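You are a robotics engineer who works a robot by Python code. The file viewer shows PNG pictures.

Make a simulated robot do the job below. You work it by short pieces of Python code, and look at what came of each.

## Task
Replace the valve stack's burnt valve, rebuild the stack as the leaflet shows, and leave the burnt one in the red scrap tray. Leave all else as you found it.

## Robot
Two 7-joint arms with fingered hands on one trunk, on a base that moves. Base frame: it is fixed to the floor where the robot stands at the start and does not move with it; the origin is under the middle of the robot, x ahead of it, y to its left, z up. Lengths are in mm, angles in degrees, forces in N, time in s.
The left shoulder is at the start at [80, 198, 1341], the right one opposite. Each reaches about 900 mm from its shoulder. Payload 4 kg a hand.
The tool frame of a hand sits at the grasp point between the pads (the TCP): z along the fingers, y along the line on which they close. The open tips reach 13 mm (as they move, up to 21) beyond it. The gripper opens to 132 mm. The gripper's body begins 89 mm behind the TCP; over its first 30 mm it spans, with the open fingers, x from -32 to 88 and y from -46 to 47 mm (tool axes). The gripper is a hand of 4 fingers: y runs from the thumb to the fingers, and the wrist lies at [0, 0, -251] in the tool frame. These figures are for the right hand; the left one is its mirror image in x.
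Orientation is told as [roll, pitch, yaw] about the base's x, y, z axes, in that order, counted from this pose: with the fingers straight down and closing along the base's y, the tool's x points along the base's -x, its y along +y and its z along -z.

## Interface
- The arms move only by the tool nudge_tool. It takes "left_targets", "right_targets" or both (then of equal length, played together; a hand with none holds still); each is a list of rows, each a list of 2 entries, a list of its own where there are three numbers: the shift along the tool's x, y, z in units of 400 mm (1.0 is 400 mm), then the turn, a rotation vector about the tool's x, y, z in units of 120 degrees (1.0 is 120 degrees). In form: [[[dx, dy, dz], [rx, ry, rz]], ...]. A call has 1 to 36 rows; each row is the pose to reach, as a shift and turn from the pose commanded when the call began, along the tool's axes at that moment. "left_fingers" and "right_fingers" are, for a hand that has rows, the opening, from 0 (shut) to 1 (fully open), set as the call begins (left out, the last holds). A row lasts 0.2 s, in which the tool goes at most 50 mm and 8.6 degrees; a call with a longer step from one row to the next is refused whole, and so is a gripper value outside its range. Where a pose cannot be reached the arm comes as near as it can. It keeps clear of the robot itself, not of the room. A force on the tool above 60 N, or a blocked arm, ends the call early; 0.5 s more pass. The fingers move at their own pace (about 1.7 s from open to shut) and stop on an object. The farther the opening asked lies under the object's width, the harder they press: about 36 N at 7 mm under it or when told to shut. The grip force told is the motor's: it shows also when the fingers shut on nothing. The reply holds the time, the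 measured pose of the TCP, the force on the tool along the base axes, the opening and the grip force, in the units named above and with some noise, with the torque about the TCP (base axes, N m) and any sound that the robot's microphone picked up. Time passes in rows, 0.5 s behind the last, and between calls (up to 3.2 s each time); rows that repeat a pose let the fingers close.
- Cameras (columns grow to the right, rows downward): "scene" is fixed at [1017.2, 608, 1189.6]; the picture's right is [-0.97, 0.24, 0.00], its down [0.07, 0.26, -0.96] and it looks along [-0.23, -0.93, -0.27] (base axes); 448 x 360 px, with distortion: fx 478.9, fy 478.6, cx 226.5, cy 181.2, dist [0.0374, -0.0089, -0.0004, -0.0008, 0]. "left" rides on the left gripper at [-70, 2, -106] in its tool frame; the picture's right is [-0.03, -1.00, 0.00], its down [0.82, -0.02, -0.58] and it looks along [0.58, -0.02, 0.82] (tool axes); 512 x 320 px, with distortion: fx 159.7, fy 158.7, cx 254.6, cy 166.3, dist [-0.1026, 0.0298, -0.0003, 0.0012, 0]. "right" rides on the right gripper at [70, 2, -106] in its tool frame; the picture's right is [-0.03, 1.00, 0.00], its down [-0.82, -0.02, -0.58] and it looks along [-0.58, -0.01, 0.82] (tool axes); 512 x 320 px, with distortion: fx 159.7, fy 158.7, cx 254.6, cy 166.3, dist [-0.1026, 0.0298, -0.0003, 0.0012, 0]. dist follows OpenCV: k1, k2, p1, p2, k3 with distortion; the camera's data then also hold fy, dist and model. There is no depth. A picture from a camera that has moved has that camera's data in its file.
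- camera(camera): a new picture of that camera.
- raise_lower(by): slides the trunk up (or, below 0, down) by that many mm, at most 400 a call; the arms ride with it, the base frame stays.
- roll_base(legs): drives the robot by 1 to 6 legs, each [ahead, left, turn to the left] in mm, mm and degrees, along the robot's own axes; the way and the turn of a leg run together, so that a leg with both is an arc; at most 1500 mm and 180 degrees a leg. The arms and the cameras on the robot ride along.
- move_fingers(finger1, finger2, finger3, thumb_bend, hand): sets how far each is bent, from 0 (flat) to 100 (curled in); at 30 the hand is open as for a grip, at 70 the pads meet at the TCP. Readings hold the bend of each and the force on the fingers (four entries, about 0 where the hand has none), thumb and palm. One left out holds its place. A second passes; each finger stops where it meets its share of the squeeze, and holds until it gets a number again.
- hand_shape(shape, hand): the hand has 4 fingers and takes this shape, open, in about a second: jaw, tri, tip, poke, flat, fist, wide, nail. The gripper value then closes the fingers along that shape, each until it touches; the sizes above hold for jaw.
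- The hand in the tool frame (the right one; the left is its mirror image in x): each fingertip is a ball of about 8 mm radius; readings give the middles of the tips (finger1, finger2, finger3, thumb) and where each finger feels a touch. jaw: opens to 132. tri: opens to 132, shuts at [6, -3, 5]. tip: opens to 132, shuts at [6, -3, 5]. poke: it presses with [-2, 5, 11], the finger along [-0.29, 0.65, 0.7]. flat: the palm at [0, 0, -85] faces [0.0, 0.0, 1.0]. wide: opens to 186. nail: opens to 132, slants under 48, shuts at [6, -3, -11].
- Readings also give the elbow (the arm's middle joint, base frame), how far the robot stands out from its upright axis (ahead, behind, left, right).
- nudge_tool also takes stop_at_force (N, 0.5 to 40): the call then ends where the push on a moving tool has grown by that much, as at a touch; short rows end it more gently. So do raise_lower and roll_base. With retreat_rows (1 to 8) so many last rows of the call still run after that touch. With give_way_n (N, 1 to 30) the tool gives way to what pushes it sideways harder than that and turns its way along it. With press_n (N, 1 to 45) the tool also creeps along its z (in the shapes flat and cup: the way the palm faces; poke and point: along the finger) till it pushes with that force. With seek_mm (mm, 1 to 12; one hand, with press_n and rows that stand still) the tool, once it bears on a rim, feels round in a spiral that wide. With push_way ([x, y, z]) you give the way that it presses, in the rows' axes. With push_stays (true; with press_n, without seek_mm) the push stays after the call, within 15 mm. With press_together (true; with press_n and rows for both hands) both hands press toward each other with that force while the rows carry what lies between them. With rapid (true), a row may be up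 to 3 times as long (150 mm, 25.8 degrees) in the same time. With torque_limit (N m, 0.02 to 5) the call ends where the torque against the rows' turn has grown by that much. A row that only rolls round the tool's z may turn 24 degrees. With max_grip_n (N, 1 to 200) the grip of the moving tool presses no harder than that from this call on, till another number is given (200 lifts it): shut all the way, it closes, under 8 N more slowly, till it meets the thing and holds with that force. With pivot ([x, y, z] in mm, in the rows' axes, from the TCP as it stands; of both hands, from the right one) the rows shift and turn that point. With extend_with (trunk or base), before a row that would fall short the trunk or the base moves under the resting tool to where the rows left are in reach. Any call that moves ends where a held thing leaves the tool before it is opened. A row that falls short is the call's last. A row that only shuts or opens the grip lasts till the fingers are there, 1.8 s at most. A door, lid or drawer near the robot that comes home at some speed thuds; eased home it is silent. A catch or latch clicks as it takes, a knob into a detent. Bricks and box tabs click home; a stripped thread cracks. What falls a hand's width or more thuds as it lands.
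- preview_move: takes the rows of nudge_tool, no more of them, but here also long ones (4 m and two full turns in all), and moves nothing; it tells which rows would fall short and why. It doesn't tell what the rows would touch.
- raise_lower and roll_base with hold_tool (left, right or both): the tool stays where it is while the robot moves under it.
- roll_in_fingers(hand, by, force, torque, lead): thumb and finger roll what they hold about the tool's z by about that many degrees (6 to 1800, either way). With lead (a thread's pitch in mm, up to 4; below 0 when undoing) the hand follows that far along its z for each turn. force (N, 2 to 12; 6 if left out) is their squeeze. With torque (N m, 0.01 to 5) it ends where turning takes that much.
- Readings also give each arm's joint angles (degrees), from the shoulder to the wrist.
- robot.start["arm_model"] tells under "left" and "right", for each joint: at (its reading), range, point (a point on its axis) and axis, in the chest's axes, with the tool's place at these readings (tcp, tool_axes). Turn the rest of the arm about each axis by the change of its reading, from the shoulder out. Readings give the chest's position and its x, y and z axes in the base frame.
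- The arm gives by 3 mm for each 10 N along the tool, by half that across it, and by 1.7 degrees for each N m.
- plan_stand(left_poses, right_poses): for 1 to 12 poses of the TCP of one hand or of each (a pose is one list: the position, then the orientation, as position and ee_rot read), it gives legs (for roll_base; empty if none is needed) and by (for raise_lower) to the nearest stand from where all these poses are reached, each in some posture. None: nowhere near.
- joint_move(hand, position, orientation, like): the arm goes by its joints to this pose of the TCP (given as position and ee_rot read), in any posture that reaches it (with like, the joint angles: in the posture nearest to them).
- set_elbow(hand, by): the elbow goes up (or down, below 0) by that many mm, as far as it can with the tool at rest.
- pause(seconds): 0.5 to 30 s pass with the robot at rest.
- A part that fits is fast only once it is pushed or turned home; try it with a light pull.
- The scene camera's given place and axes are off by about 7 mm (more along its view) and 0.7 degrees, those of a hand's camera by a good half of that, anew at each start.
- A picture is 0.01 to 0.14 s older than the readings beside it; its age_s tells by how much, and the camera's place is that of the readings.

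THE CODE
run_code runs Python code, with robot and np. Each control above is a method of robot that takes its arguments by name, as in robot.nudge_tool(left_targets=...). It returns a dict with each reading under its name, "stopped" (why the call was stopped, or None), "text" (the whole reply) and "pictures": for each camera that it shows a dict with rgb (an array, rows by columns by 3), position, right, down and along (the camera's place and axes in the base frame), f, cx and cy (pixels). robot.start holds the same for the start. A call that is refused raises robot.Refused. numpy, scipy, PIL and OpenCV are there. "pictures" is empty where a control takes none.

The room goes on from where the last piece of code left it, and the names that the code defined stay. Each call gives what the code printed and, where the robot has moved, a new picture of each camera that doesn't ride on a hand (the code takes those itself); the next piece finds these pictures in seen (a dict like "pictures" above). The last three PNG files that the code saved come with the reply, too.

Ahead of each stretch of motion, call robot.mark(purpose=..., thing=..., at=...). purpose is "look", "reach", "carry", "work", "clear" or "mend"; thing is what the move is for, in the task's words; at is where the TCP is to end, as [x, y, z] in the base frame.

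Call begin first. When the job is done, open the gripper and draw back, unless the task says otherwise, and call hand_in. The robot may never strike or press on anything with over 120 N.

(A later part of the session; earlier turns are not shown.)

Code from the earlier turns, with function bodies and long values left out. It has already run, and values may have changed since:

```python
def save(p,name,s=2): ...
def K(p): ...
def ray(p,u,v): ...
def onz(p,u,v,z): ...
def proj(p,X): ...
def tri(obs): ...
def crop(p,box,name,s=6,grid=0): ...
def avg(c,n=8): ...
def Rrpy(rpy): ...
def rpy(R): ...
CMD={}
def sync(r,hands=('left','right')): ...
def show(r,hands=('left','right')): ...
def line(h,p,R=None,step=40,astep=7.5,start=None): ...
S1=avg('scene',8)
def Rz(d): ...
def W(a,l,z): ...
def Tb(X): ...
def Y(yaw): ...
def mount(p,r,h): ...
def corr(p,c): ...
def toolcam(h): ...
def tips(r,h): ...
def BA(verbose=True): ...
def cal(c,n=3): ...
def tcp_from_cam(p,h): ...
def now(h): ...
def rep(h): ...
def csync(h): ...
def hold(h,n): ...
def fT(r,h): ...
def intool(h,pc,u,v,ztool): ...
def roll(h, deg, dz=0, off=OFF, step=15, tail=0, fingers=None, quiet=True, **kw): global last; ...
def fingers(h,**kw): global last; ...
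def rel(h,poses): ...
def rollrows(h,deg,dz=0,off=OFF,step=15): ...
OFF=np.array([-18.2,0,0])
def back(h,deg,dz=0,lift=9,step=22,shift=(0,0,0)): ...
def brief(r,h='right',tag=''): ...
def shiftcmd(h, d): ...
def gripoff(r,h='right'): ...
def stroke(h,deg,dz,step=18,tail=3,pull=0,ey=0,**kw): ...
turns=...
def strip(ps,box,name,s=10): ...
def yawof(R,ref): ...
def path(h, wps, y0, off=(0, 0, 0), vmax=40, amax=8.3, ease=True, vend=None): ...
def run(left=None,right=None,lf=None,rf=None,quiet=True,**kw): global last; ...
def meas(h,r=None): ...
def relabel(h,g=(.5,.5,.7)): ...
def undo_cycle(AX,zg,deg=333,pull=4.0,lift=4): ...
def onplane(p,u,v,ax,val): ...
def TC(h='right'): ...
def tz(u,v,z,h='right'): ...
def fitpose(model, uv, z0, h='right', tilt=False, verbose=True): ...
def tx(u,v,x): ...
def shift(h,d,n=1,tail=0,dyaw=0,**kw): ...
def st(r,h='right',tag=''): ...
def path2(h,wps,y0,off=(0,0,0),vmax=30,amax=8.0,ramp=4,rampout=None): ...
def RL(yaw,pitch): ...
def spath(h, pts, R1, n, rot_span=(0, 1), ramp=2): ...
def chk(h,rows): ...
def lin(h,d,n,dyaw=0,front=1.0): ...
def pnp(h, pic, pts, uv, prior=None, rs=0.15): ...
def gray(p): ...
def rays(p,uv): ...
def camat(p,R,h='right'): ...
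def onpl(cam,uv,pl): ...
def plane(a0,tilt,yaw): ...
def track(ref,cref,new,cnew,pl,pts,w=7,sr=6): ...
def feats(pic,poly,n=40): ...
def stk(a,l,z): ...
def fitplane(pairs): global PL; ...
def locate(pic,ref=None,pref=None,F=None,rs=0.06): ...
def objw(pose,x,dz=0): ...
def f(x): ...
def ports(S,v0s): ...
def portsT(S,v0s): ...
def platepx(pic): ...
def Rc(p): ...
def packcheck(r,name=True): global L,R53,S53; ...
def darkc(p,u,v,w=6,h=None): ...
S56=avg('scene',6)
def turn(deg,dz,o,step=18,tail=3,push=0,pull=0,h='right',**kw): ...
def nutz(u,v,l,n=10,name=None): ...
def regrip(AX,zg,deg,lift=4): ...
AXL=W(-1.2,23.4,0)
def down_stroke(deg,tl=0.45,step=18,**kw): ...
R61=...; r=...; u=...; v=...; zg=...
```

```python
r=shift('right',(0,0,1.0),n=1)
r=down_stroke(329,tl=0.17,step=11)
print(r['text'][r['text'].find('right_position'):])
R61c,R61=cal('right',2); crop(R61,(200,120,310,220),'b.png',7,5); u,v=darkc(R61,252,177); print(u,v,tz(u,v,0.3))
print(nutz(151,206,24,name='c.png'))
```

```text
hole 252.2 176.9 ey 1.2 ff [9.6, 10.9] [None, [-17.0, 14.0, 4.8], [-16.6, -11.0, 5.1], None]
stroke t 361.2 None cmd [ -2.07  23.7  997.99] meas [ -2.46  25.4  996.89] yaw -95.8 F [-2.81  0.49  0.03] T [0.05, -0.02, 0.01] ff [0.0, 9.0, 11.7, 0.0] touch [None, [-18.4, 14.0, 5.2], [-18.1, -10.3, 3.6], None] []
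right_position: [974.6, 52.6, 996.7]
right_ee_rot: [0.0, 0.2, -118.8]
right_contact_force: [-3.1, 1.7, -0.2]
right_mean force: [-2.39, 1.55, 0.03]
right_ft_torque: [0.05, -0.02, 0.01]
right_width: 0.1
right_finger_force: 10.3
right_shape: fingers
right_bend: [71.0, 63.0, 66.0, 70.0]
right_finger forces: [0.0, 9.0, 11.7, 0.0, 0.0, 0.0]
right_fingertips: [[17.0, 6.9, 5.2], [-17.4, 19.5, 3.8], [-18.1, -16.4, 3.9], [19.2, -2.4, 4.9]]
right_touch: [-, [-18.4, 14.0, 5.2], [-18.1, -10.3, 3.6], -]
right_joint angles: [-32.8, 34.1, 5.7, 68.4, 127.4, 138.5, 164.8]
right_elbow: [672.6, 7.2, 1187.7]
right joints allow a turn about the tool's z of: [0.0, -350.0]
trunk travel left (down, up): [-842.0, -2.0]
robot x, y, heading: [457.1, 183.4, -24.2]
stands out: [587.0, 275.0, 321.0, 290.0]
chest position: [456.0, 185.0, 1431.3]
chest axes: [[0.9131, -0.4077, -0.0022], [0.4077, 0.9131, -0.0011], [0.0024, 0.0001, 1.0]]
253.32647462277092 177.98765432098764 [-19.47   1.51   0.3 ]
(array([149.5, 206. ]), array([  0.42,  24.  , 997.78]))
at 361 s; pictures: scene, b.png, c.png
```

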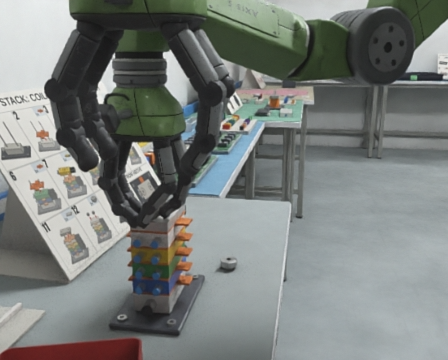

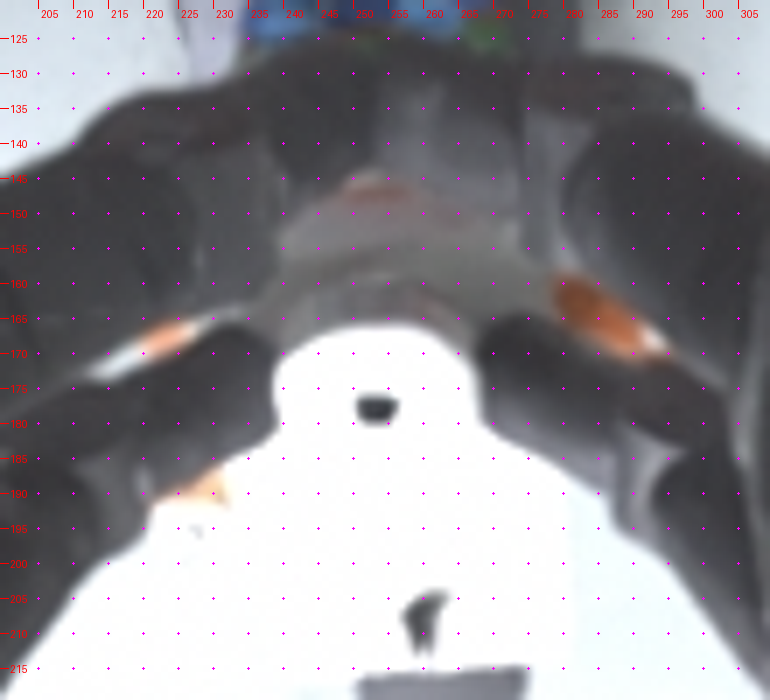

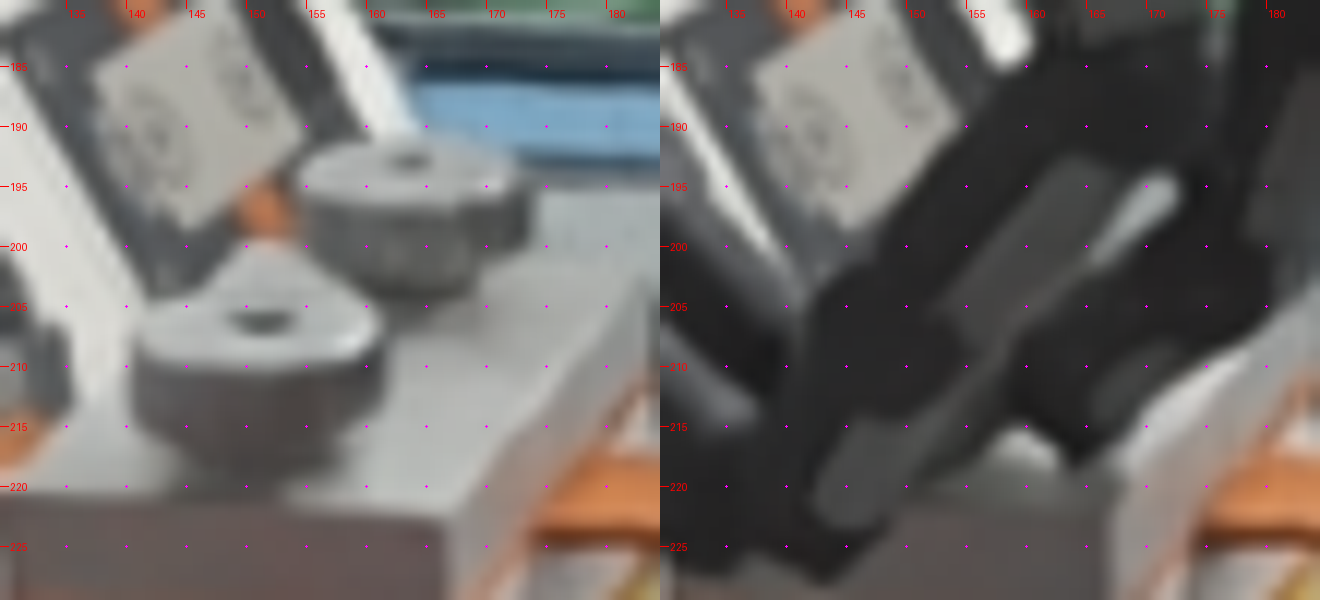

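```python
print(turns)
r=regrip(W(-1.9,23.8,0),998.4,329); brief(r,tag='back')
R61c,R61=cal('right',2); crop(R61,(200,120,310,220),'b.png',7,5); u,v=darkc(R61,252,177); print(u,v,tz(u,v,0.3))
print(nutz(151,206,24,n=16,name='c.png'))
```

```text
4.361111111111112
back t 366.0 None cmd [ -1.9  23.8 998.4] meas [ -1.1   23.11 997.97] yaw -126.7 F [-0.41 -0.06 -0.5 ] T [0.0, 0.02, 0.04] ff [0.0, 0.0, 0.1, 0.0] touch None []
249.92641046606704 175.556827473426 [-16.72  -1.25   0.3 ]
(array([151.49, 206.18]), array([ -2.14,  24.  , 997.67]))
at 366 s; pictures: scene, b.png, c.png
```

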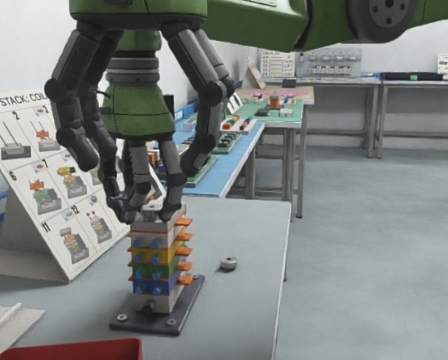

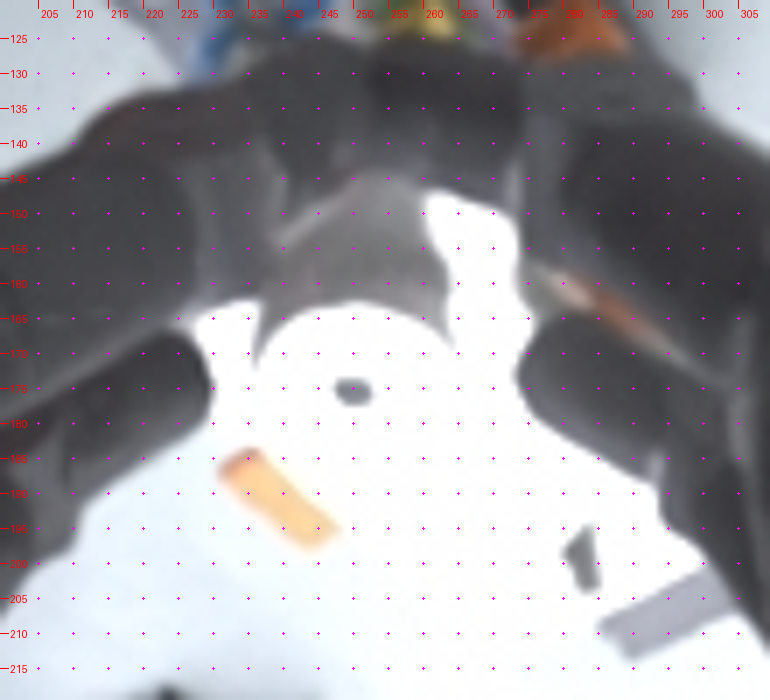

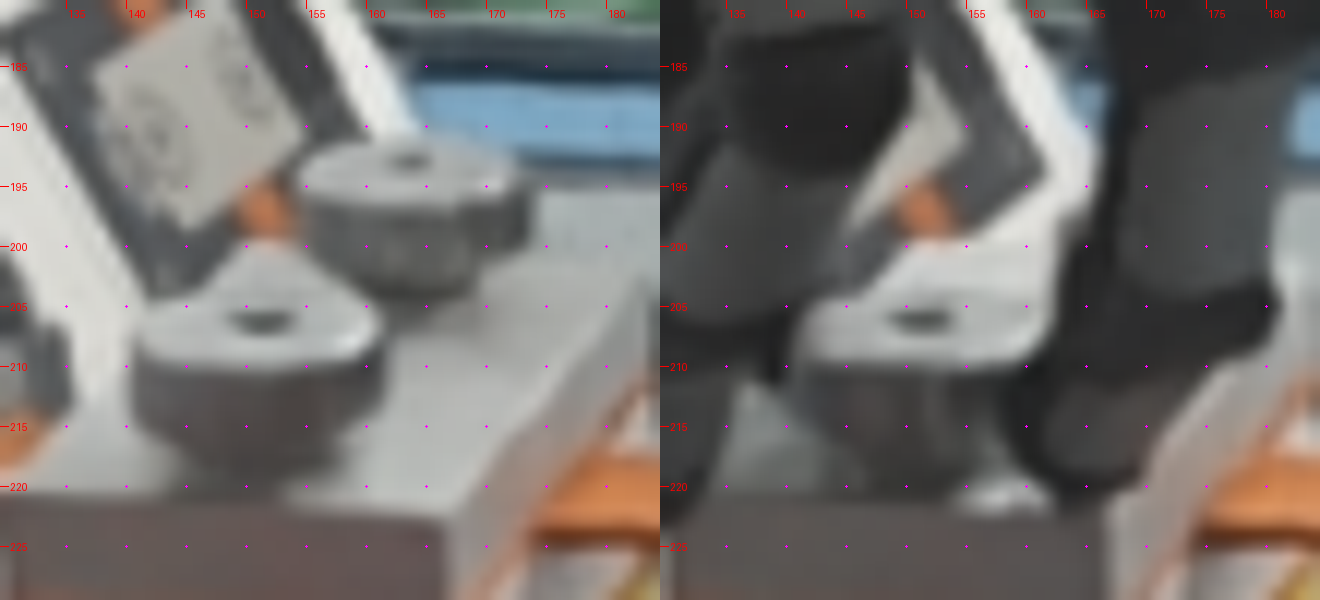

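```python
p,R_=CMD['right']; q=p+R_@np.array([1.3,-1.0,0.7])
r=run(right=[(q,R_)]*3,rf=0.0,max_grip_n=40); brief(r,tag='close')
if min(r['right_finger forces'][1:3])<20:
    r=robot.pause(seconds=0.7); last=r; brief(r,tag='wait')
R61c,R61=cal('right',2); u,v=darkc(R61,252,177); t=tz(u,v,-0.3); print(u,v,t,gripoff(r))
if min(r['right_finger forces'][1:3])>20 and 175.8<v<179.5:
    r=turn(-190,-0.3,(-18.3,np.clip(t[1],-1.5,1.5)*0.7,0),step=6,tail=2,torque_limit=0.5); brief(r,tag='tight')
    print(r['text'][r['text'].find('right_position'):])
R61c,R61=cal('right',2); crop(R61,(200,120,310,220),'b.png',7,5); print(darkc(R61,252,177))
print(nutz(151,206,24,n=8,name='c.png'))
```

```text
close t 367.1 None cmd [ -1.92  25.44 997.7 ] meas [ -2.64  25.57 997.45] yaw -126.9 F [ 0.27 -0.1   0.72] T [0.0, 0.02, -0.01] ff [0.0, 4.2, 3.9, 0.0] touch [None, [-19.2, 14.2, 5.8], [-17.1, -10.5, 6.3], None] []
wait t 367.8 None cmd [ -1.92  25.44 997.7 ] meas [ -1.64  24.08 995.95] yaw -126.9 F [ 0.44 -0.09 -1.96] T [0.07, -0.02, 0.04] ff [0.1, 32.1, 31.7, 0.1] touch [None, [-18.9, 12.4, 4.4], [-17.1, -12.1, 4.2], None] []
252.4688888888889 177.64888888888888 [-18.58   0.82  -0.3 ] 0.7000000000000002
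tight t 377.1 None cmd [ -1.2   24.53 997.4 ] meas [  1.01  26.61 996.38] yaw 43.6 F [ 7.57  8.6  -3.54] T [-0.03, 0.05, 0.18] ff [0.0, 31.1, 33.1, 0.0] touch [None, [-16.4, 13.0, 4.1], [-17.1, -12.7, 3.2], None] []
right_position: [952.8, 31.5, 996.1]
right_ee_rot: [0.0, 0.0, 20.6]
right_contact_force: [9.7, 4.6, -3.4]
right_mean force: [10.33, 4.96, -3.54]
right_ft_torque: [-0.03, 0.05, 0.18]
right_width: 3.4
right_finger_force: 36.2
right_shape: tip
right_bend: [71.0, 65.0, 66.0, 70.0]
right_finger forces: [0.0, 31.1, 33.1, 0.0, 0.0, 0.0]
right_fingertips: [[18.4, 5.5, 5.1], [-18.4, 17.0, 3.6], [-18.5, -16.2, 4.3], [18.0, -2.8, 4.8]]
right_touch: [-, [-16.4, 13.0, 4.1], [-17.1, -12.7, 3.2], -]
right_joint angles: [-30.7, 19.5, 27.1, 62.2, 126.8, 139.2, 22.7]
right_elbow: [647.1, -4.2, 1184.9]
right joints allow a turn about the tool's z of: [150.0, -210.0]
trunk travel left (down, up): [-842.0, -2.0]
robot x, y, heading: [457.2, 183.4, -24.2]
stands out: [578.0, 275.0, 322.0, 287.0]
chest position: [459.7, 185.6, 1433.1]
chest axes: [[0.9131, -0.4077, -0.0041], [0.4077, 0.9131, -0.0026], [0.0048, 0.0007, 1.0]]
(252.05619266055047, 174.4827981651376)
(array([154.29, 206.14]), array([ -5.73,  24.  , 997.91]))
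at 377 s; pictures: scene, b.png, c.png
```

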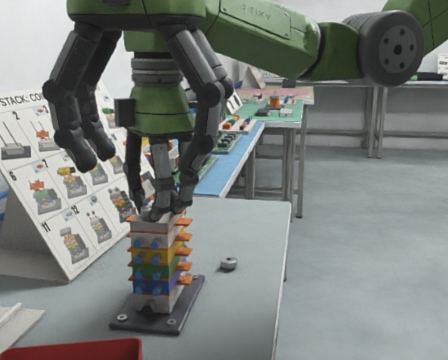

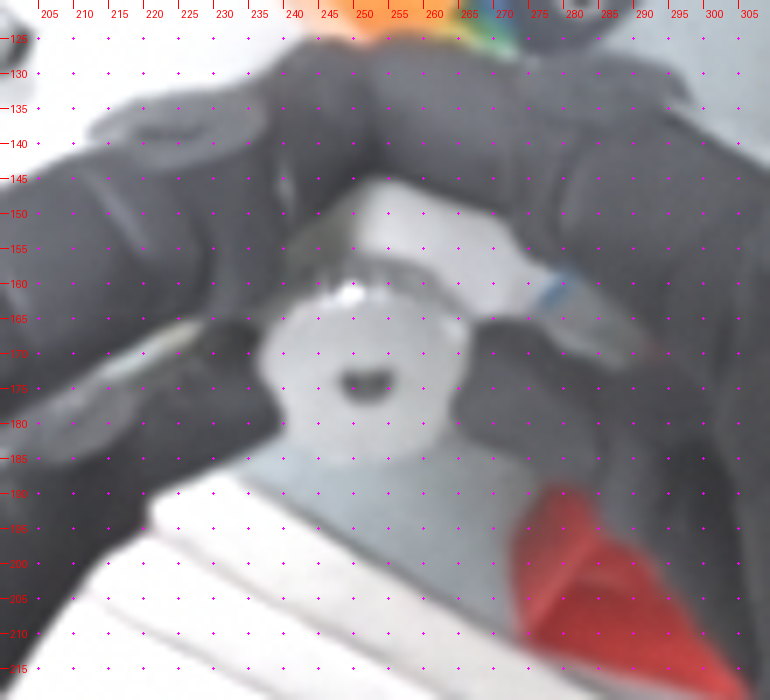

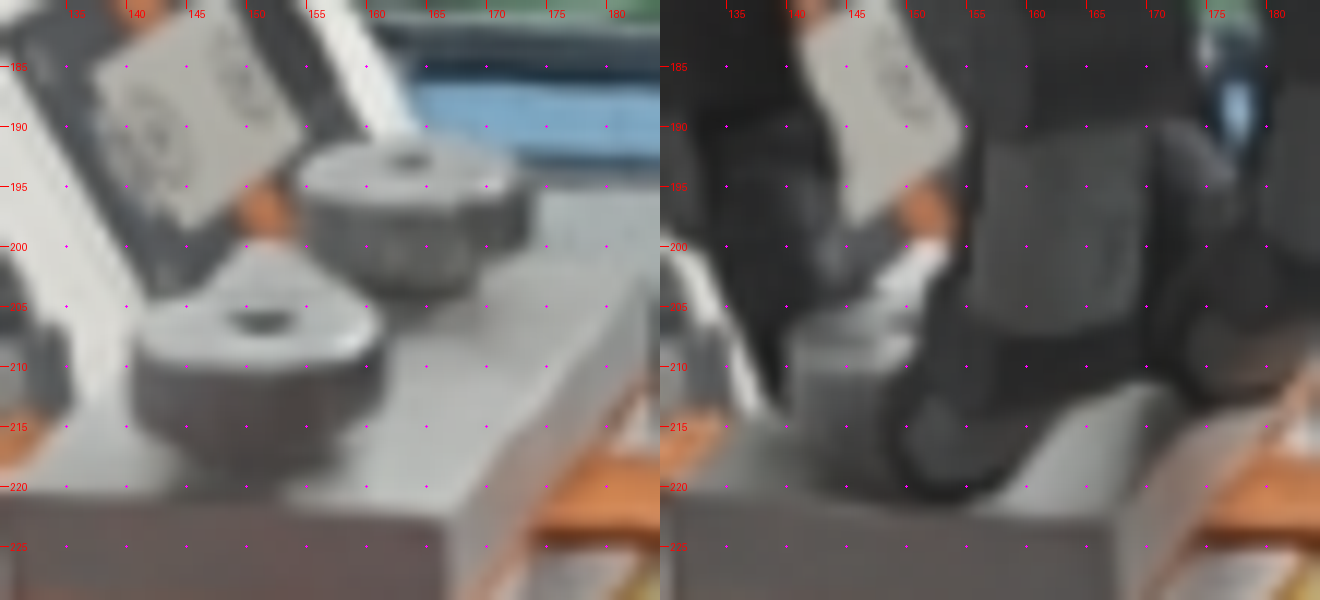

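```python
r=fingers('right',finger2=61,finger3=61); brief(r,tag='open')
R61c,R61=cal('right',6); crop(R61,(225,150,280,200),'b.png',16,5); u,v=darkc(R61,252,176); print(u,v,tz(u,v,-0.3))
print(Tb(meas('right')))
print(nutz(151,206,24,n=8,name='c.png'))
```

```text
open t 378.5 None cmd [ -1.2   24.53 997.4 ] meas [ -1.65  23.01 997.95] yaw 43.3 F [1.88 2.22 0.  ] T [-0.02, 0.02, -0.02] ff [0.0, 0.0, 0.0, 0.0] touch None []
252.82150537634408 177.74193548387098 [-18.69   1.11  -0.3 ]
[-14.54  11.1  997.19]
(array([150.5 , 206.69]), array([ -0.83,  24.  , 996.94]))
at 378 s; pictures: scene, b.png, c.png
```

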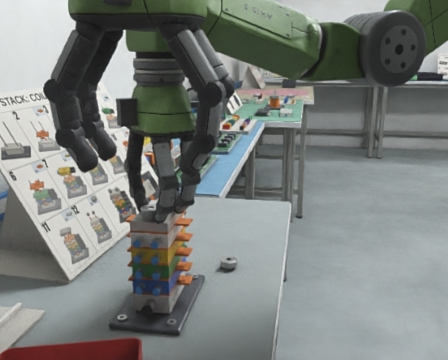

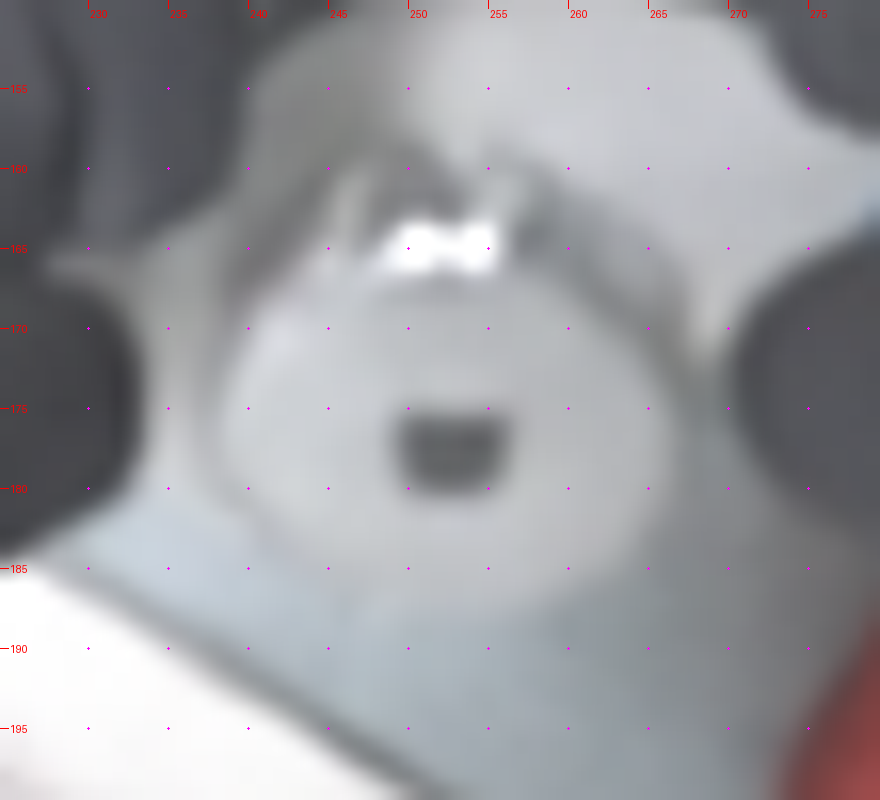

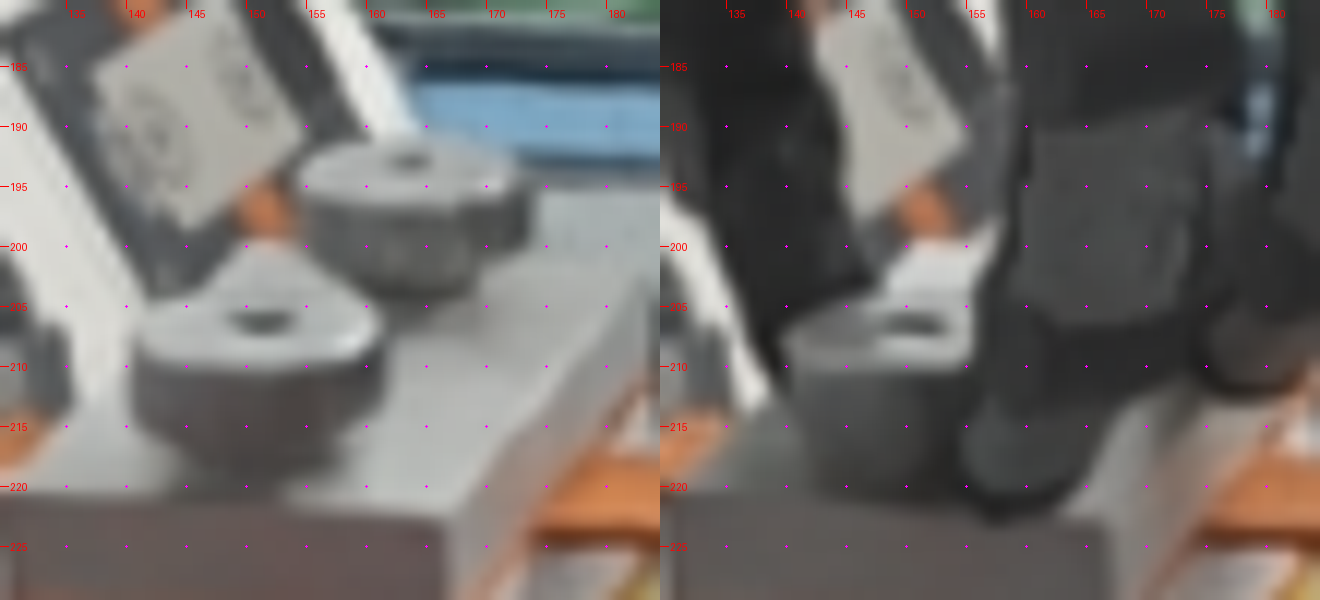

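```python
RA=R61
p,R_=CMD['right']; q=p+R_@np.array([-0.2,0.8,0.0])
r=run(right=[(q,R_)]*6,rf=0.0,max_grip_n=40); brief(r,tag='close')
R61c,R61=cal('right',2); u,v=darkc(R61,252,177); t=tz(u,v,-0.3); print(u,v,t,gripoff(r))
if min(r['right_finger forces'][1:3])>20 and 175.8<v<179.5:
    r=turn(-45,-0.05,(-18.4,np.clip(t[1],-1.5,1.5)*0.7,0),step=5,tail=2,torque_limit=0.35); brief(r,tag='tight')
    print(r['text'][r['text'].find('right_position'):])
R61c,R61=cal('right',6); strip([RA,R61],(225,150,280,200),'b.png',14); print(darkc(R61,252,177))
```

```text
close t 379.8 None cmd [ -1.6   25.25 997.4 ] meas [ -2.12  22.83 995.47] yaw 43.2 F [-0.29 -0.99 -0.09] T [0.03, 0.05, -0.02] ff [0.0, 30.5, 30.9, 0.0] touch [None, [-19.3, 13.6, 3.9], [-18.2, -12.9, 4.2], None] []
251.6655982905983 179.56303418803418 [-20.68   0.05  -0.3 ] 0.47499999999999964
(251.69052863436124, 179.56718061674007)
at 380 s; pictures: scene, b.png
```

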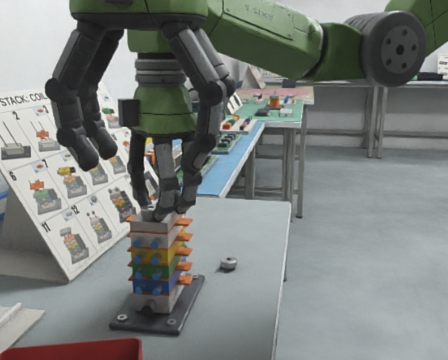

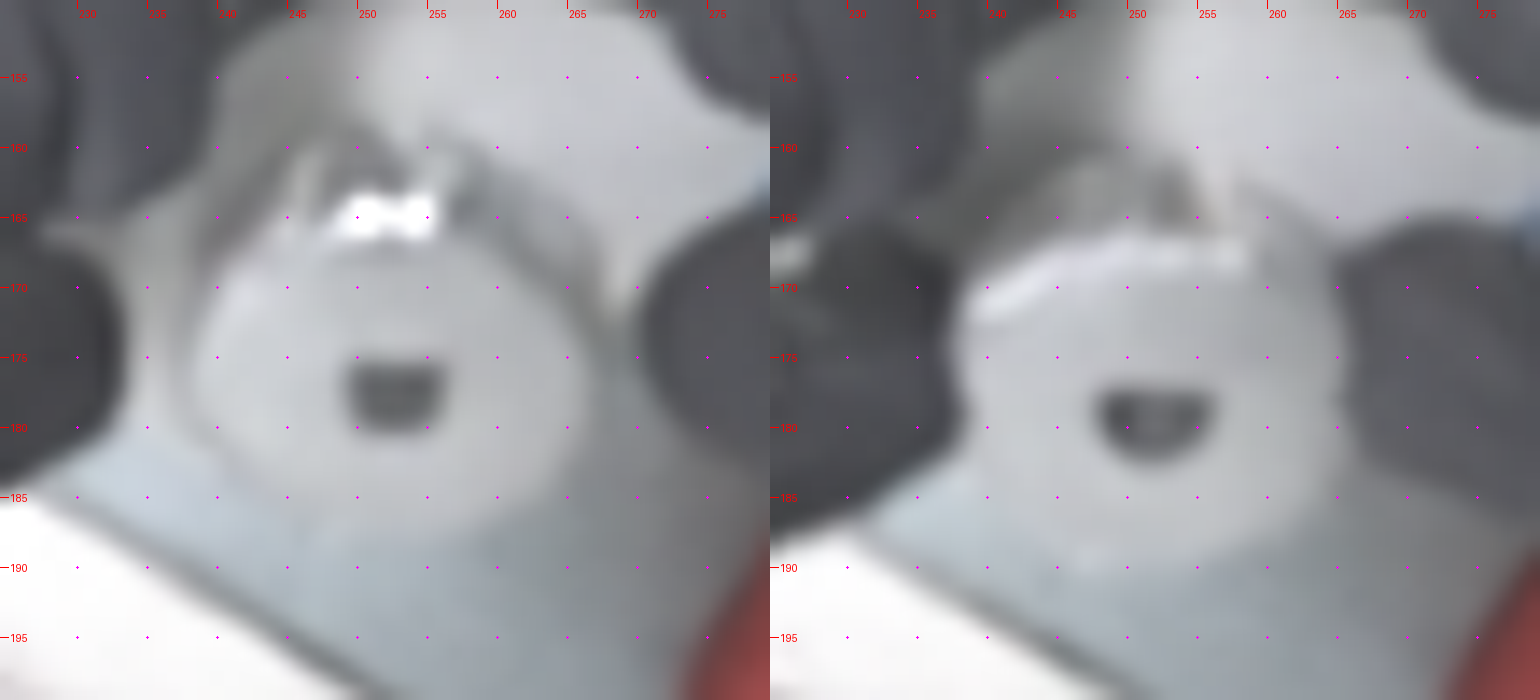

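```python
RA=R61
r=turn(-45,0.3,(-19.0,0.1,0),step=5,tail=2,torque_limit=0.35); brief(r,tag='tight')
print(r['text'][r['text'].find('right_position'):])
R61c,R61=cal('right',6); strip([RA,R61],(225,150,280,200),'b.png',14); print(darkc(R61,252,177))
```

```text
tight t 382.2 stopped in row 7 (right hand): the torque grew by the amount asked; the commanded pose is now the measured one cmd [ -1.81  25.52 997.56] meas [ -1.06  23.74 995.35] yaw 18.6 F [-0.05 -0.13 -0.6 ] T [-0.03, 0.02, 0.25] ff [0.0, 31.8, 32.4, 0.0] touch [None, [-18.7, 12.2, 3.6], [-18.1, -13.0, 4.5], None] []
right_position: [947.4, 37.5, 995.9]
right_ee_rot: [0.2, 0.0, -4.5]
right_contact_force: [-0.1, -0.1, -0.6]
right_ft_torque: [-0.03, 0.02, 0.25]
right_width: 4.3
right_finger_force: 35.9
right_shape: tip
right_bend: [71.0, 65.0, 65.0, 71.0]
right_finger forces: [0.0, 31.8, 32.4, 0.0, 0.0, 0.0]
right_fingertips: [[18.4, 5.5, 5.1], [-17.8, 16.7, 2.8], [-17.8, -17.1, 3.5], [18.1, -3.2, 4.2]]
right_touch: [-, [-18.7, 12.2, 3.6], [-18.1, -13.0, 4.5], -]
right_joint angles: [-31.6, 20.8, 23.5, 65.1, 125.8, 140.6, 47.6]
right_elbow: [645.8, -1.2, 1182.0]
right joints allow a turn about the tool's z of: [130.0, -230.0]
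trunk travel left (down, up): [-843.0, -3.0]
robot x, y, heading: [457.1, 183.3, -24.2]
stands out: [566.0, 275.0, 320.0, 290.0]
chest position: [456.9, 184.6, 1433.5]
chest axes: [[0.9131, -0.4077, -0.0022], [0.4077, 0.9131, -0.0008], [0.0024, -0.0002, 1.0]]
stopped in row 7 (right hand): the torque grew by the amount asked; the commanded pose is now the measured one
(251.3672839506173, 178.68827160493828)
at 382 s; pictures: scene, b.png
```

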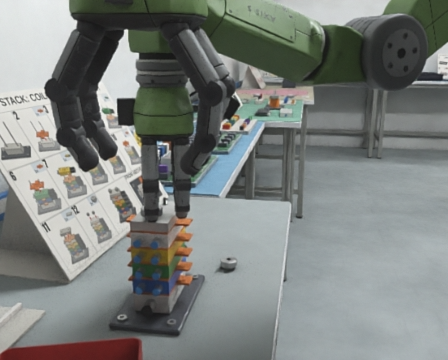

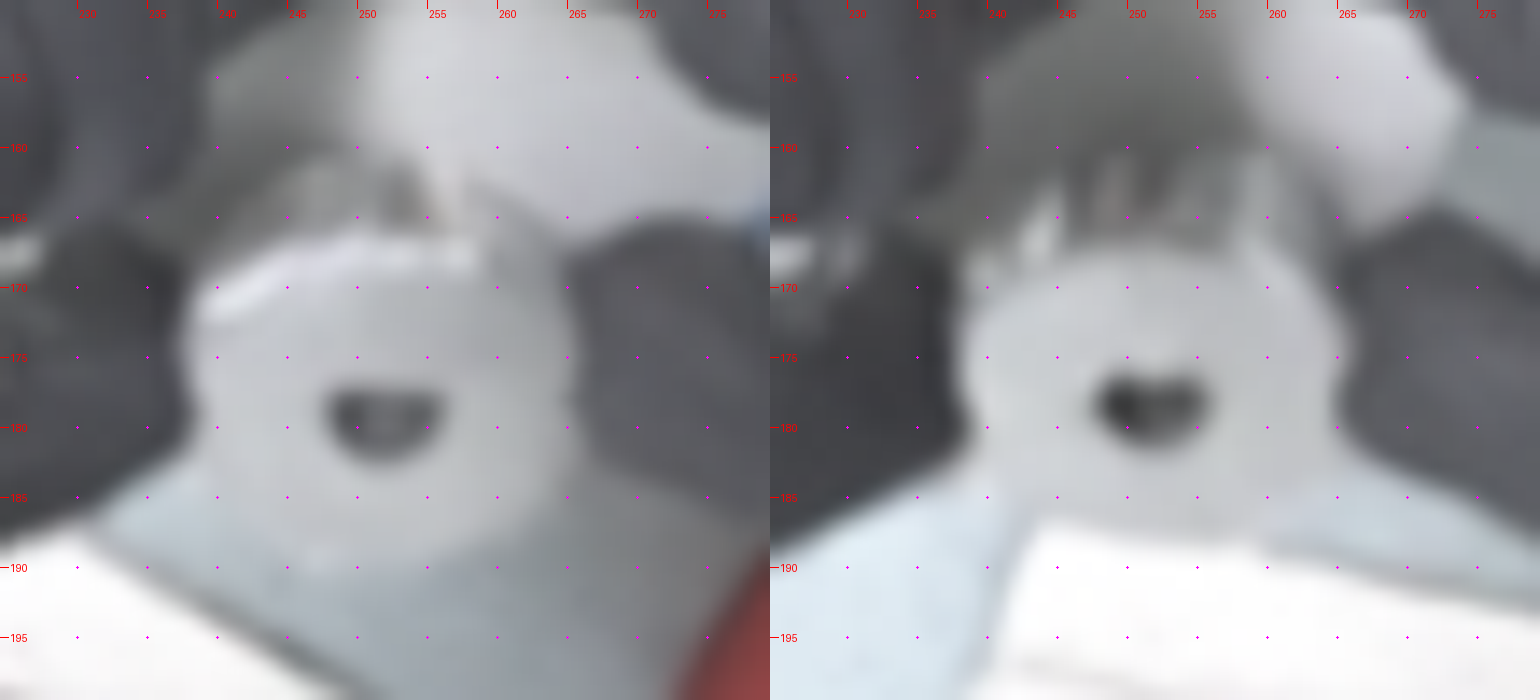

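```python
RA=R61
r=turn(-90,0.0,(-18.8,0.0,0),step=5,tail=2,torque_limit=0.27); brief(r,tag='tight')
print(r['text'][r['text'].find('right_position'):])
R61c,R61=cal('right',6); strip([RA,R61],(225,150,280,200),'b.png',14); print(darkc(R61,252,177))
```

```text
tight t 387.9 None cmd [ -1.43  26.28 997.56] meas [  8.77   9.82 995.92] yaw -71.7 F [ 17.   -30.82   0.09] T [-0.03, -0.03, 0.29] ff [0.0, 0.1, 0.1, 0.0] touch None []
right_position: [971.4, 37.8, 997.1]
right_ee_rot: [0.4, -0.4, -94.7]
right_contact_force: [3.1, -35.2, -0.2]
right_mean force: [3.61, -35.01, 0.09]
right_ft_torque: [-0.03, -0.03, 0.29]
right_width: 0.0
right_finger_force: 36.1
right_shape: tip
right_bend: [71.0, 73.0, 74.0, 70.0]
right_finger forces: [0.0, 0.1, 0.1, 0.0, 0.0, 0.1]
right_fingertips: [[18.4, 5.5, 5.1], [-18.7, 4.6, -0.1], [-17.6, -1.1, -1.4], [18.1, -3.2, 4.2]]
right_joint angles: [-32.5, 31.2, 9.4, 68.5, 125.5, 139.3, 139.3]
right_elbow: [665.2, 5.5, 1185.4]
right joints allow a turn about the tool's z of: [30.0, -320.0]
trunk travel left (down, up): [-843.0, -3.0]
robot x, y, heading: [457.1, 183.3, -24.2]
stands out: [590.0, 275.0, 314.0, 299.0]
chest position: [457.6, 175.4, 1432.8]
chest axes: [[0.9129, -0.4081, -0.0061], [0.4081, 0.9129, 0.0051], [0.0035, -0.0071, 1.0]]
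(250.50762829403607, 173.124826629681)
at 388 s; pictures: scene, b.png
```

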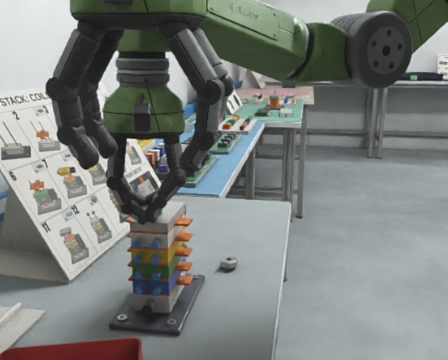

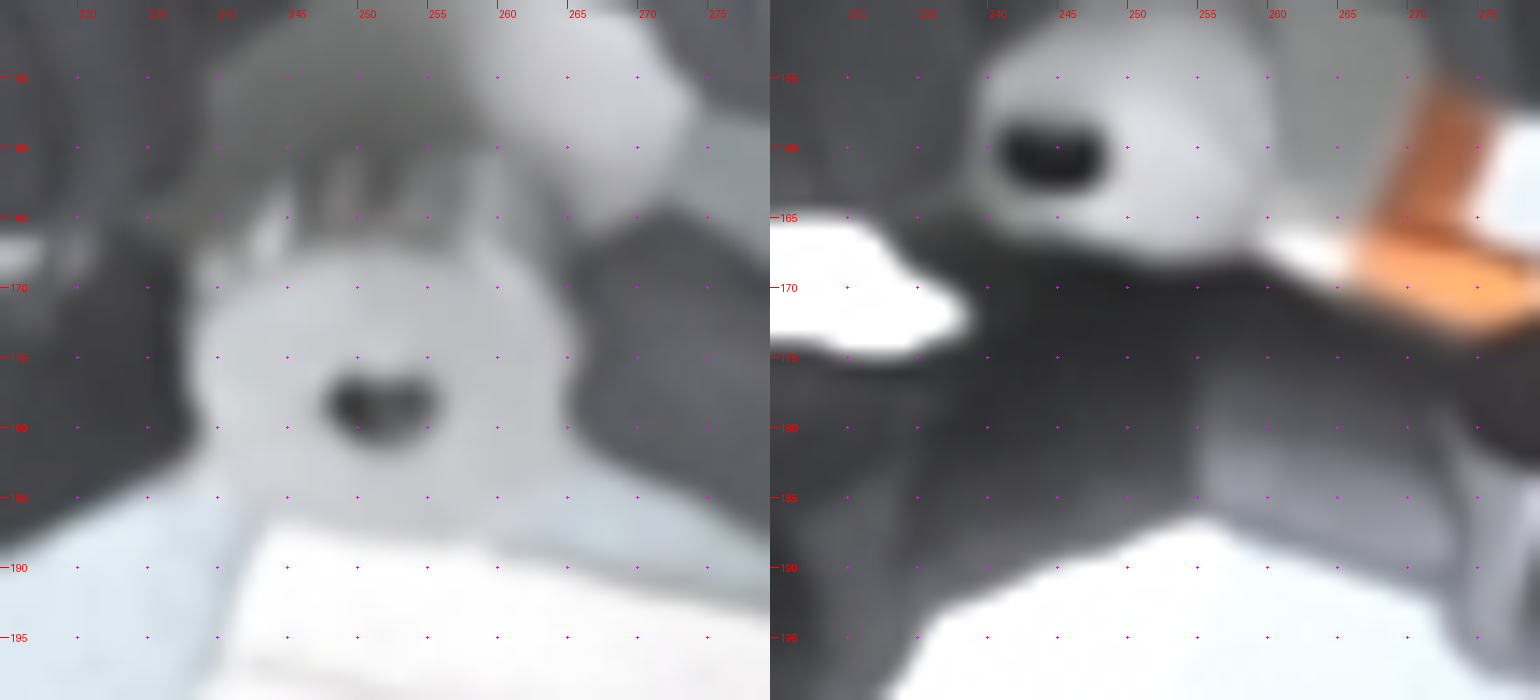

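```python
robot.mark(purpose='mend',thing='fingers slipped off the tight left nut',at=np.array(last['right_position']).tolist())
p,R_=CMD['right']; d=np.array([2.6,-16.5,0.0])
r=run(right=[(p+d*s,R_) for s in (0.25,0.6,0.88,1,1,1)]); brief(r,tag='unload'); print(r['chest position'])
R62c,R62=cal('right',4); crop(R62,(200,110,310,220),'b.png',7,5)
S62=avg('scene',6); strip([S1,S62],(105,180,215,330),'c.png',6)
```

```text
unload t 389.2 None cmd [  7.41  12.11 997.56] meas [  8.69   9.53 997.76] yaw -71.6 F [ 1.91 -5.55 -2.5 ] T [-0.03, -0.01, 0.05] ff [0.0, 0.0, 0.0, 0.0] touch None []
[458.3, 183.0, 1433.9]
at 389 s; pictures: scene, b.png, c.png
```

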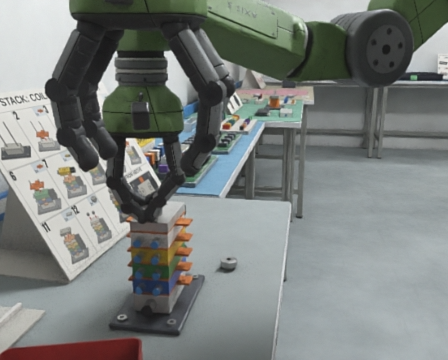

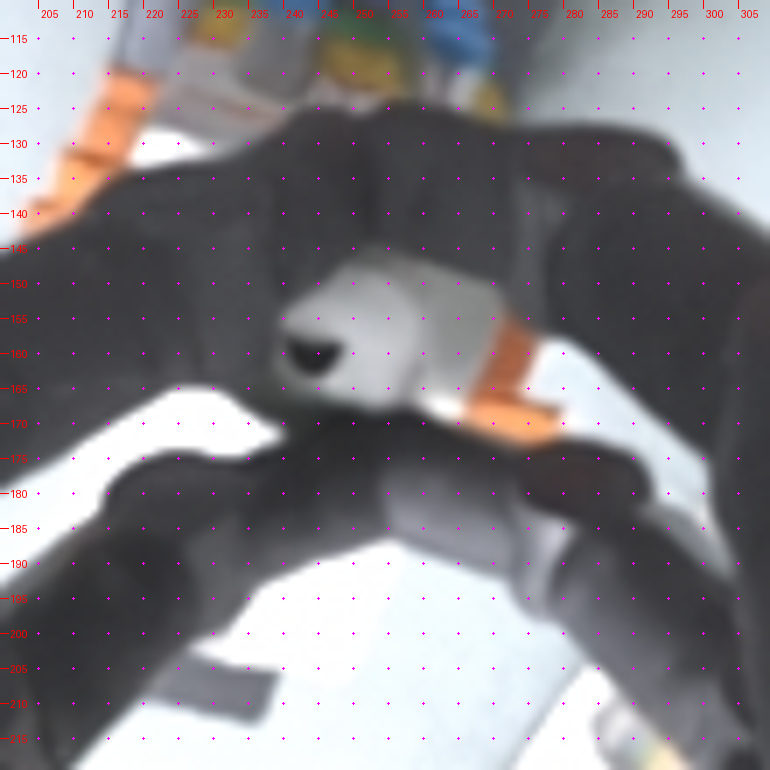

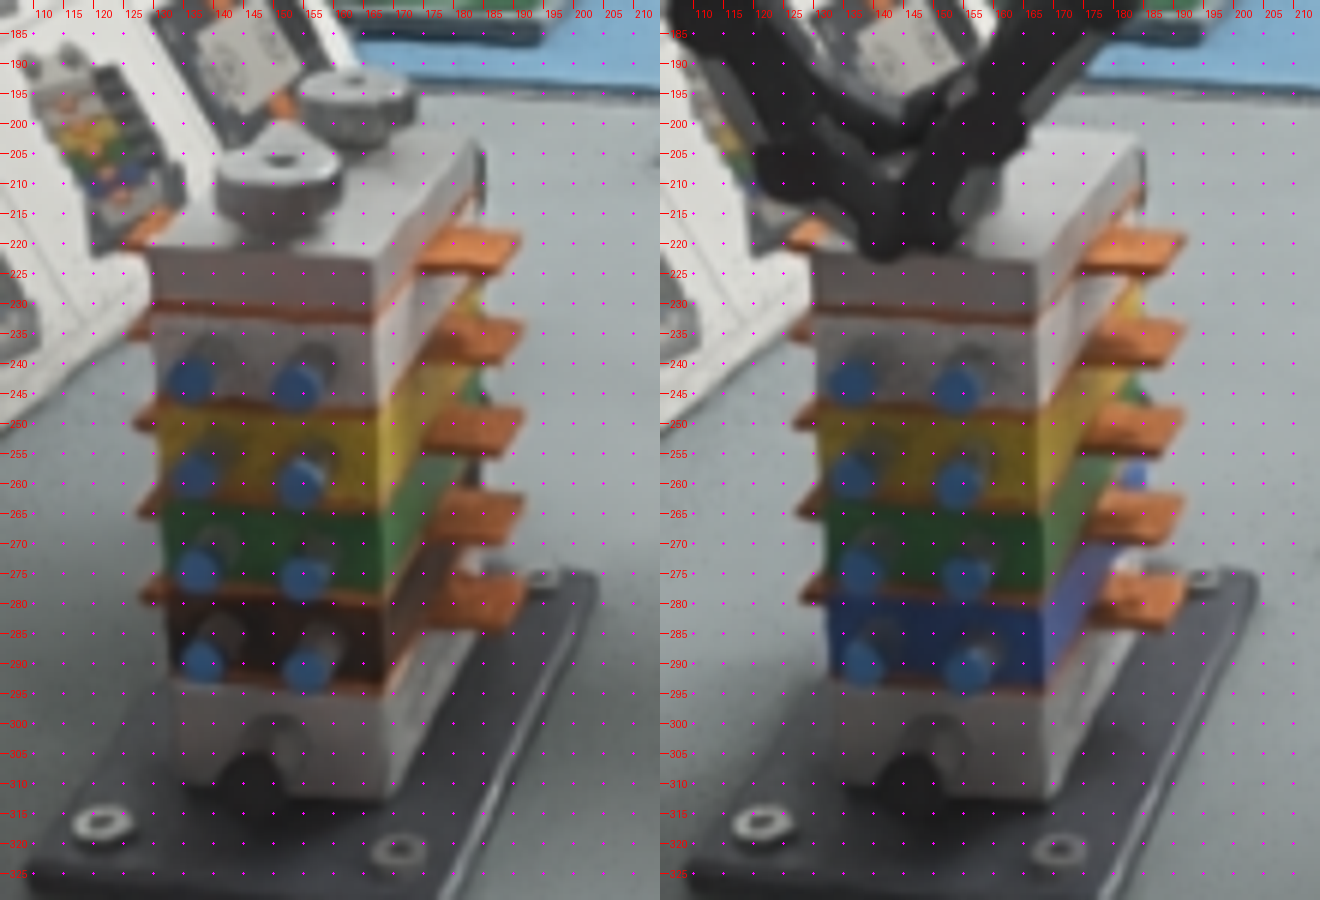

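```python
robot.mark(purpose='clear',thing='left thumb nut',at=(CMD['right'][0]+[0,0,30]).tolist())
p,R_=CMD['right']; d=np.array([0.3,-3.0,0.0])
r=run(right=[(p+d*0.7+[0,0,1],R_),(p+d+[0,0,7],R_),(p+d+[0,0,19],R_),(p+d+[0,0,33],R_)],stop_at_force=15); brief(r,tag='up')
assert not r['stopped']
robot.mark(purpose='reach',thing='second thumb nut',at=W(-75,-143.6,866).tolist())
rows=path2('right',[(-15,-20,1040,-25),(-55,-105,1020,50),(-75.5,-142,950,88),(-76.5,-144.2,915,90),(-76.5,-144.2,887,90)],-72,vmax=38,amax=16,ramp=2,rampout=3)
print(len(rows),chk('right',rows)); print(np.array([list(Tb(p))+[yawof(R,20)] for p,R in rows]).round())
r=run(right=rows,rf=0.36,max_grip_n=15,rapid=True); st(r)
R63c,R63=cal('right',4); crop(R63,(190,110,320,240),'b.png',7,5)
S63=avg('scene',12); strip([S1,S63],(130,180,185,230),'c.png',14)
print(nutz(151,206.4,24,n=16))
```

```text
up t 391.2 None cmd [   8.86    9.47 1030.56] meas [   8.9     7.86 1031.33] yaw -71.6 F [ 0.42  1.05 -0.1 ] T [0.01, 0.01, 0.0] ff [0.0, 0.0, 0.0, 0.0] touch None []
15 (np.float64(36.0), np.float64(15.2))
[[   1.   22. 1032.  -66.]
 [  -2.   12. 1036.  -56.]
 [  -8.   -3. 1039.  -41.]
 [ -15.  -19. 1040.  -26.]
 [ -22.  -36. 1039.  -11.]
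 [ -30.  -54. 1037.    5.]
 [ -38.  -71. 1033.   20.]
 [ -47.  -89. 1027.   35.]
 [ -55. -105. 1020.   50.]
 [ -63. -121. 1004.   66.]
 [ -72. -135.  976.   81.]
 [ -76. -143.  941.   89.]
 [ -76. -144.  914.   90.]
 [ -77. -144.  896.   90.]
 [ -77. -144.  887.   90.]]
 t 395.0 None cmd [ -76.5 -144.2  887. ] read [ -77.48 -145.32  887.1 ] cam [ -76.38 -145.46  888.03] [-0.02 -0.19 89.46] F [-0.74 -1.07 -0.7 ] T [0.04 0.01 0.02] ff [0.0, 0.0, 0.0, 0.1, 0.0, 0.0] w 48.2
(array([150.96, 206.6 ]), array([ -1.42,  24.  , 997.09]))
at 395 s; pictures: scene, b.png, c.png
```

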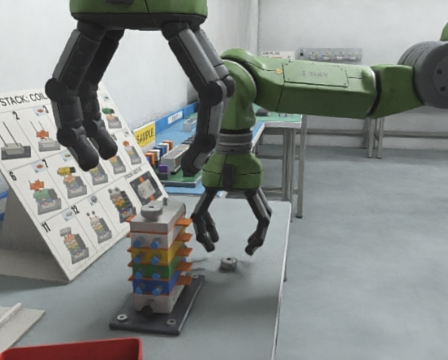

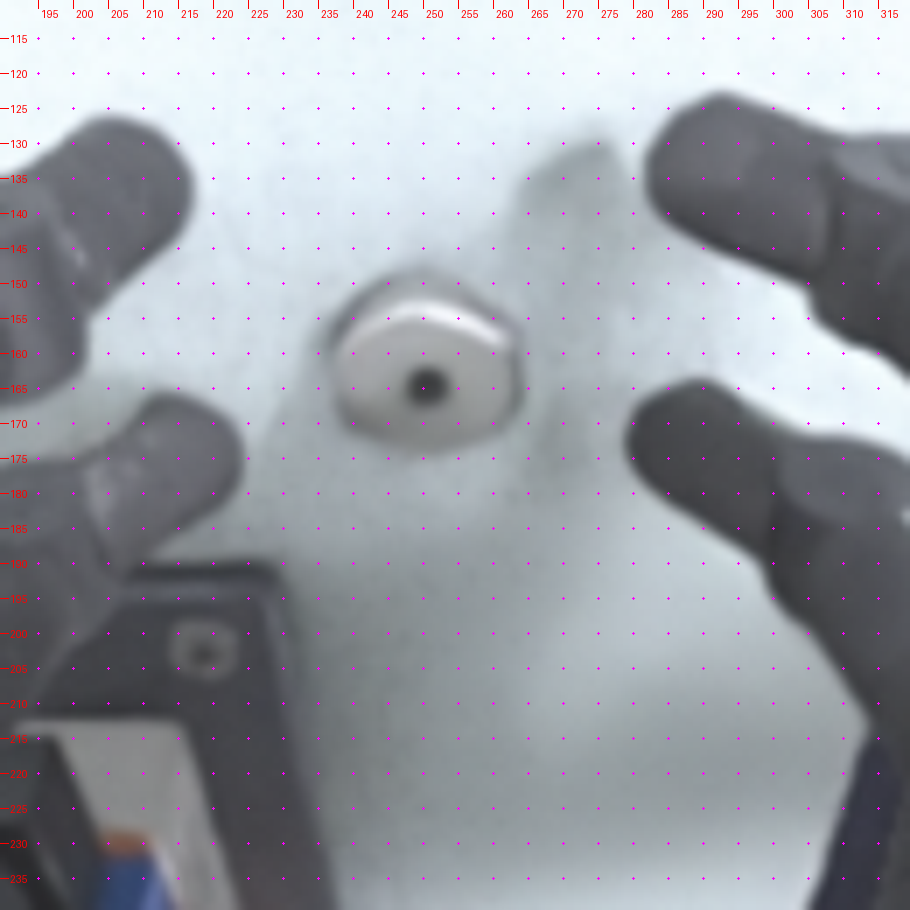

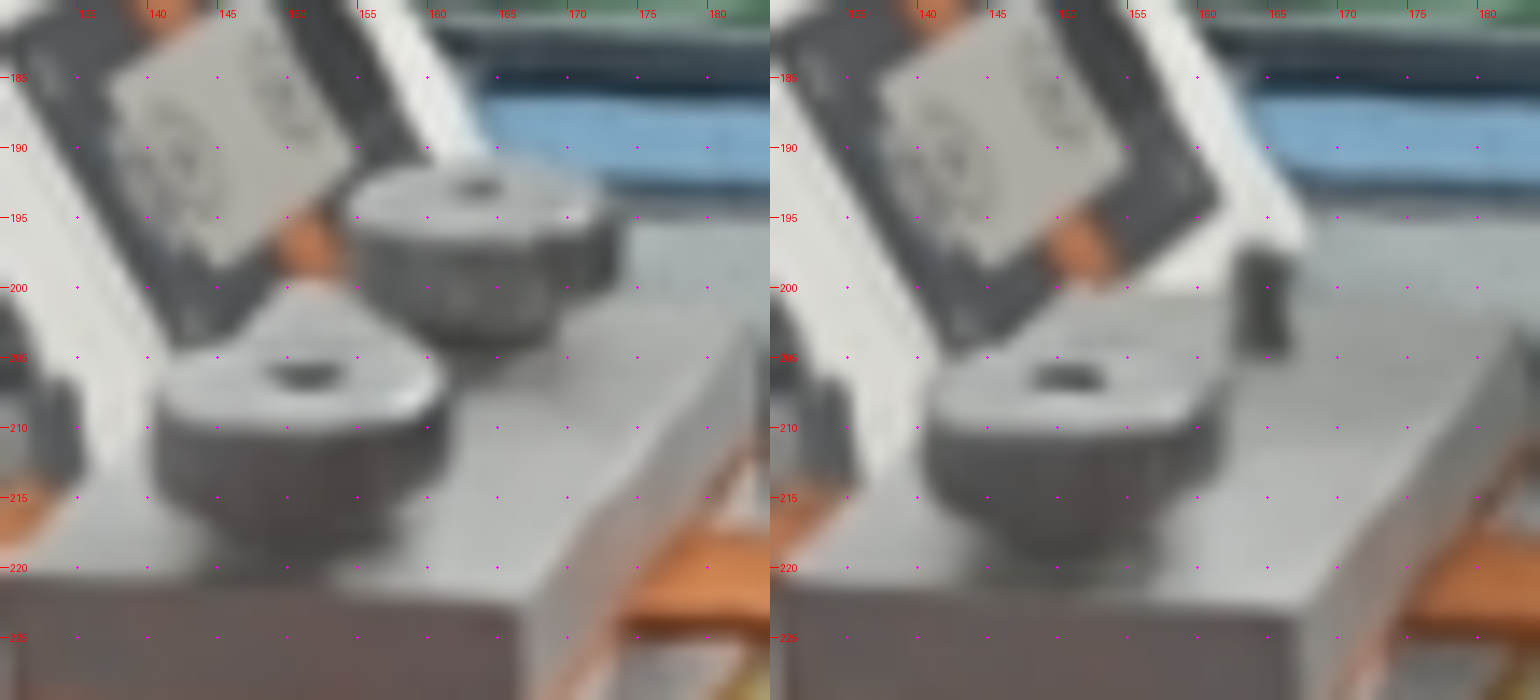

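```python
u,v=darkc(R63,250.5,164.7); zt=np.mean([meas('right')[2] for i in range(4)])-865.3; t=tz(u,v,zt); print(u,v,t)
d=t-np.array([-18.3,0,0.3])
r=run(right=lin('right',(-d[1],-d[0],-d[2]),4,front=2),stop_at_force=4); st(r)
R64c,R64=cal('right',4); crop(R64,(200,120,310,230),'b.png',8,5)
u,v=darkc(R64,251.5,177); print(u,v,tz(u,v,0.3), np.mean([now('right')[0][2] for i in range(6)]))
S64=avg('scene',6); strip([S56,S64],(195,215,270,285),'c.png',9)
```

```text
250.52826510721246 164.8830409356725 [-21.13  -1.32  22.27]
 t 396.3 None cmd [ -75.18 -141.37  865.03] read [ -76.17 -140.97  865.6 ] cam [ -75.45 -141.36  864.5 ] [-0.03 -0.16 89.4 ] F [-0.41 -0.06  0.5 ] T [ 0.01  0.   -0.03] ff [0.0, 0.1, 0.0, 0.0, 0.0, 0.0] w 48.2
252.1887270424319 176.0487650411653 [-17.32   0.62   0.3 ] 864.4961555503418
at 396 s; pictures: scene, b.png, c.png
```

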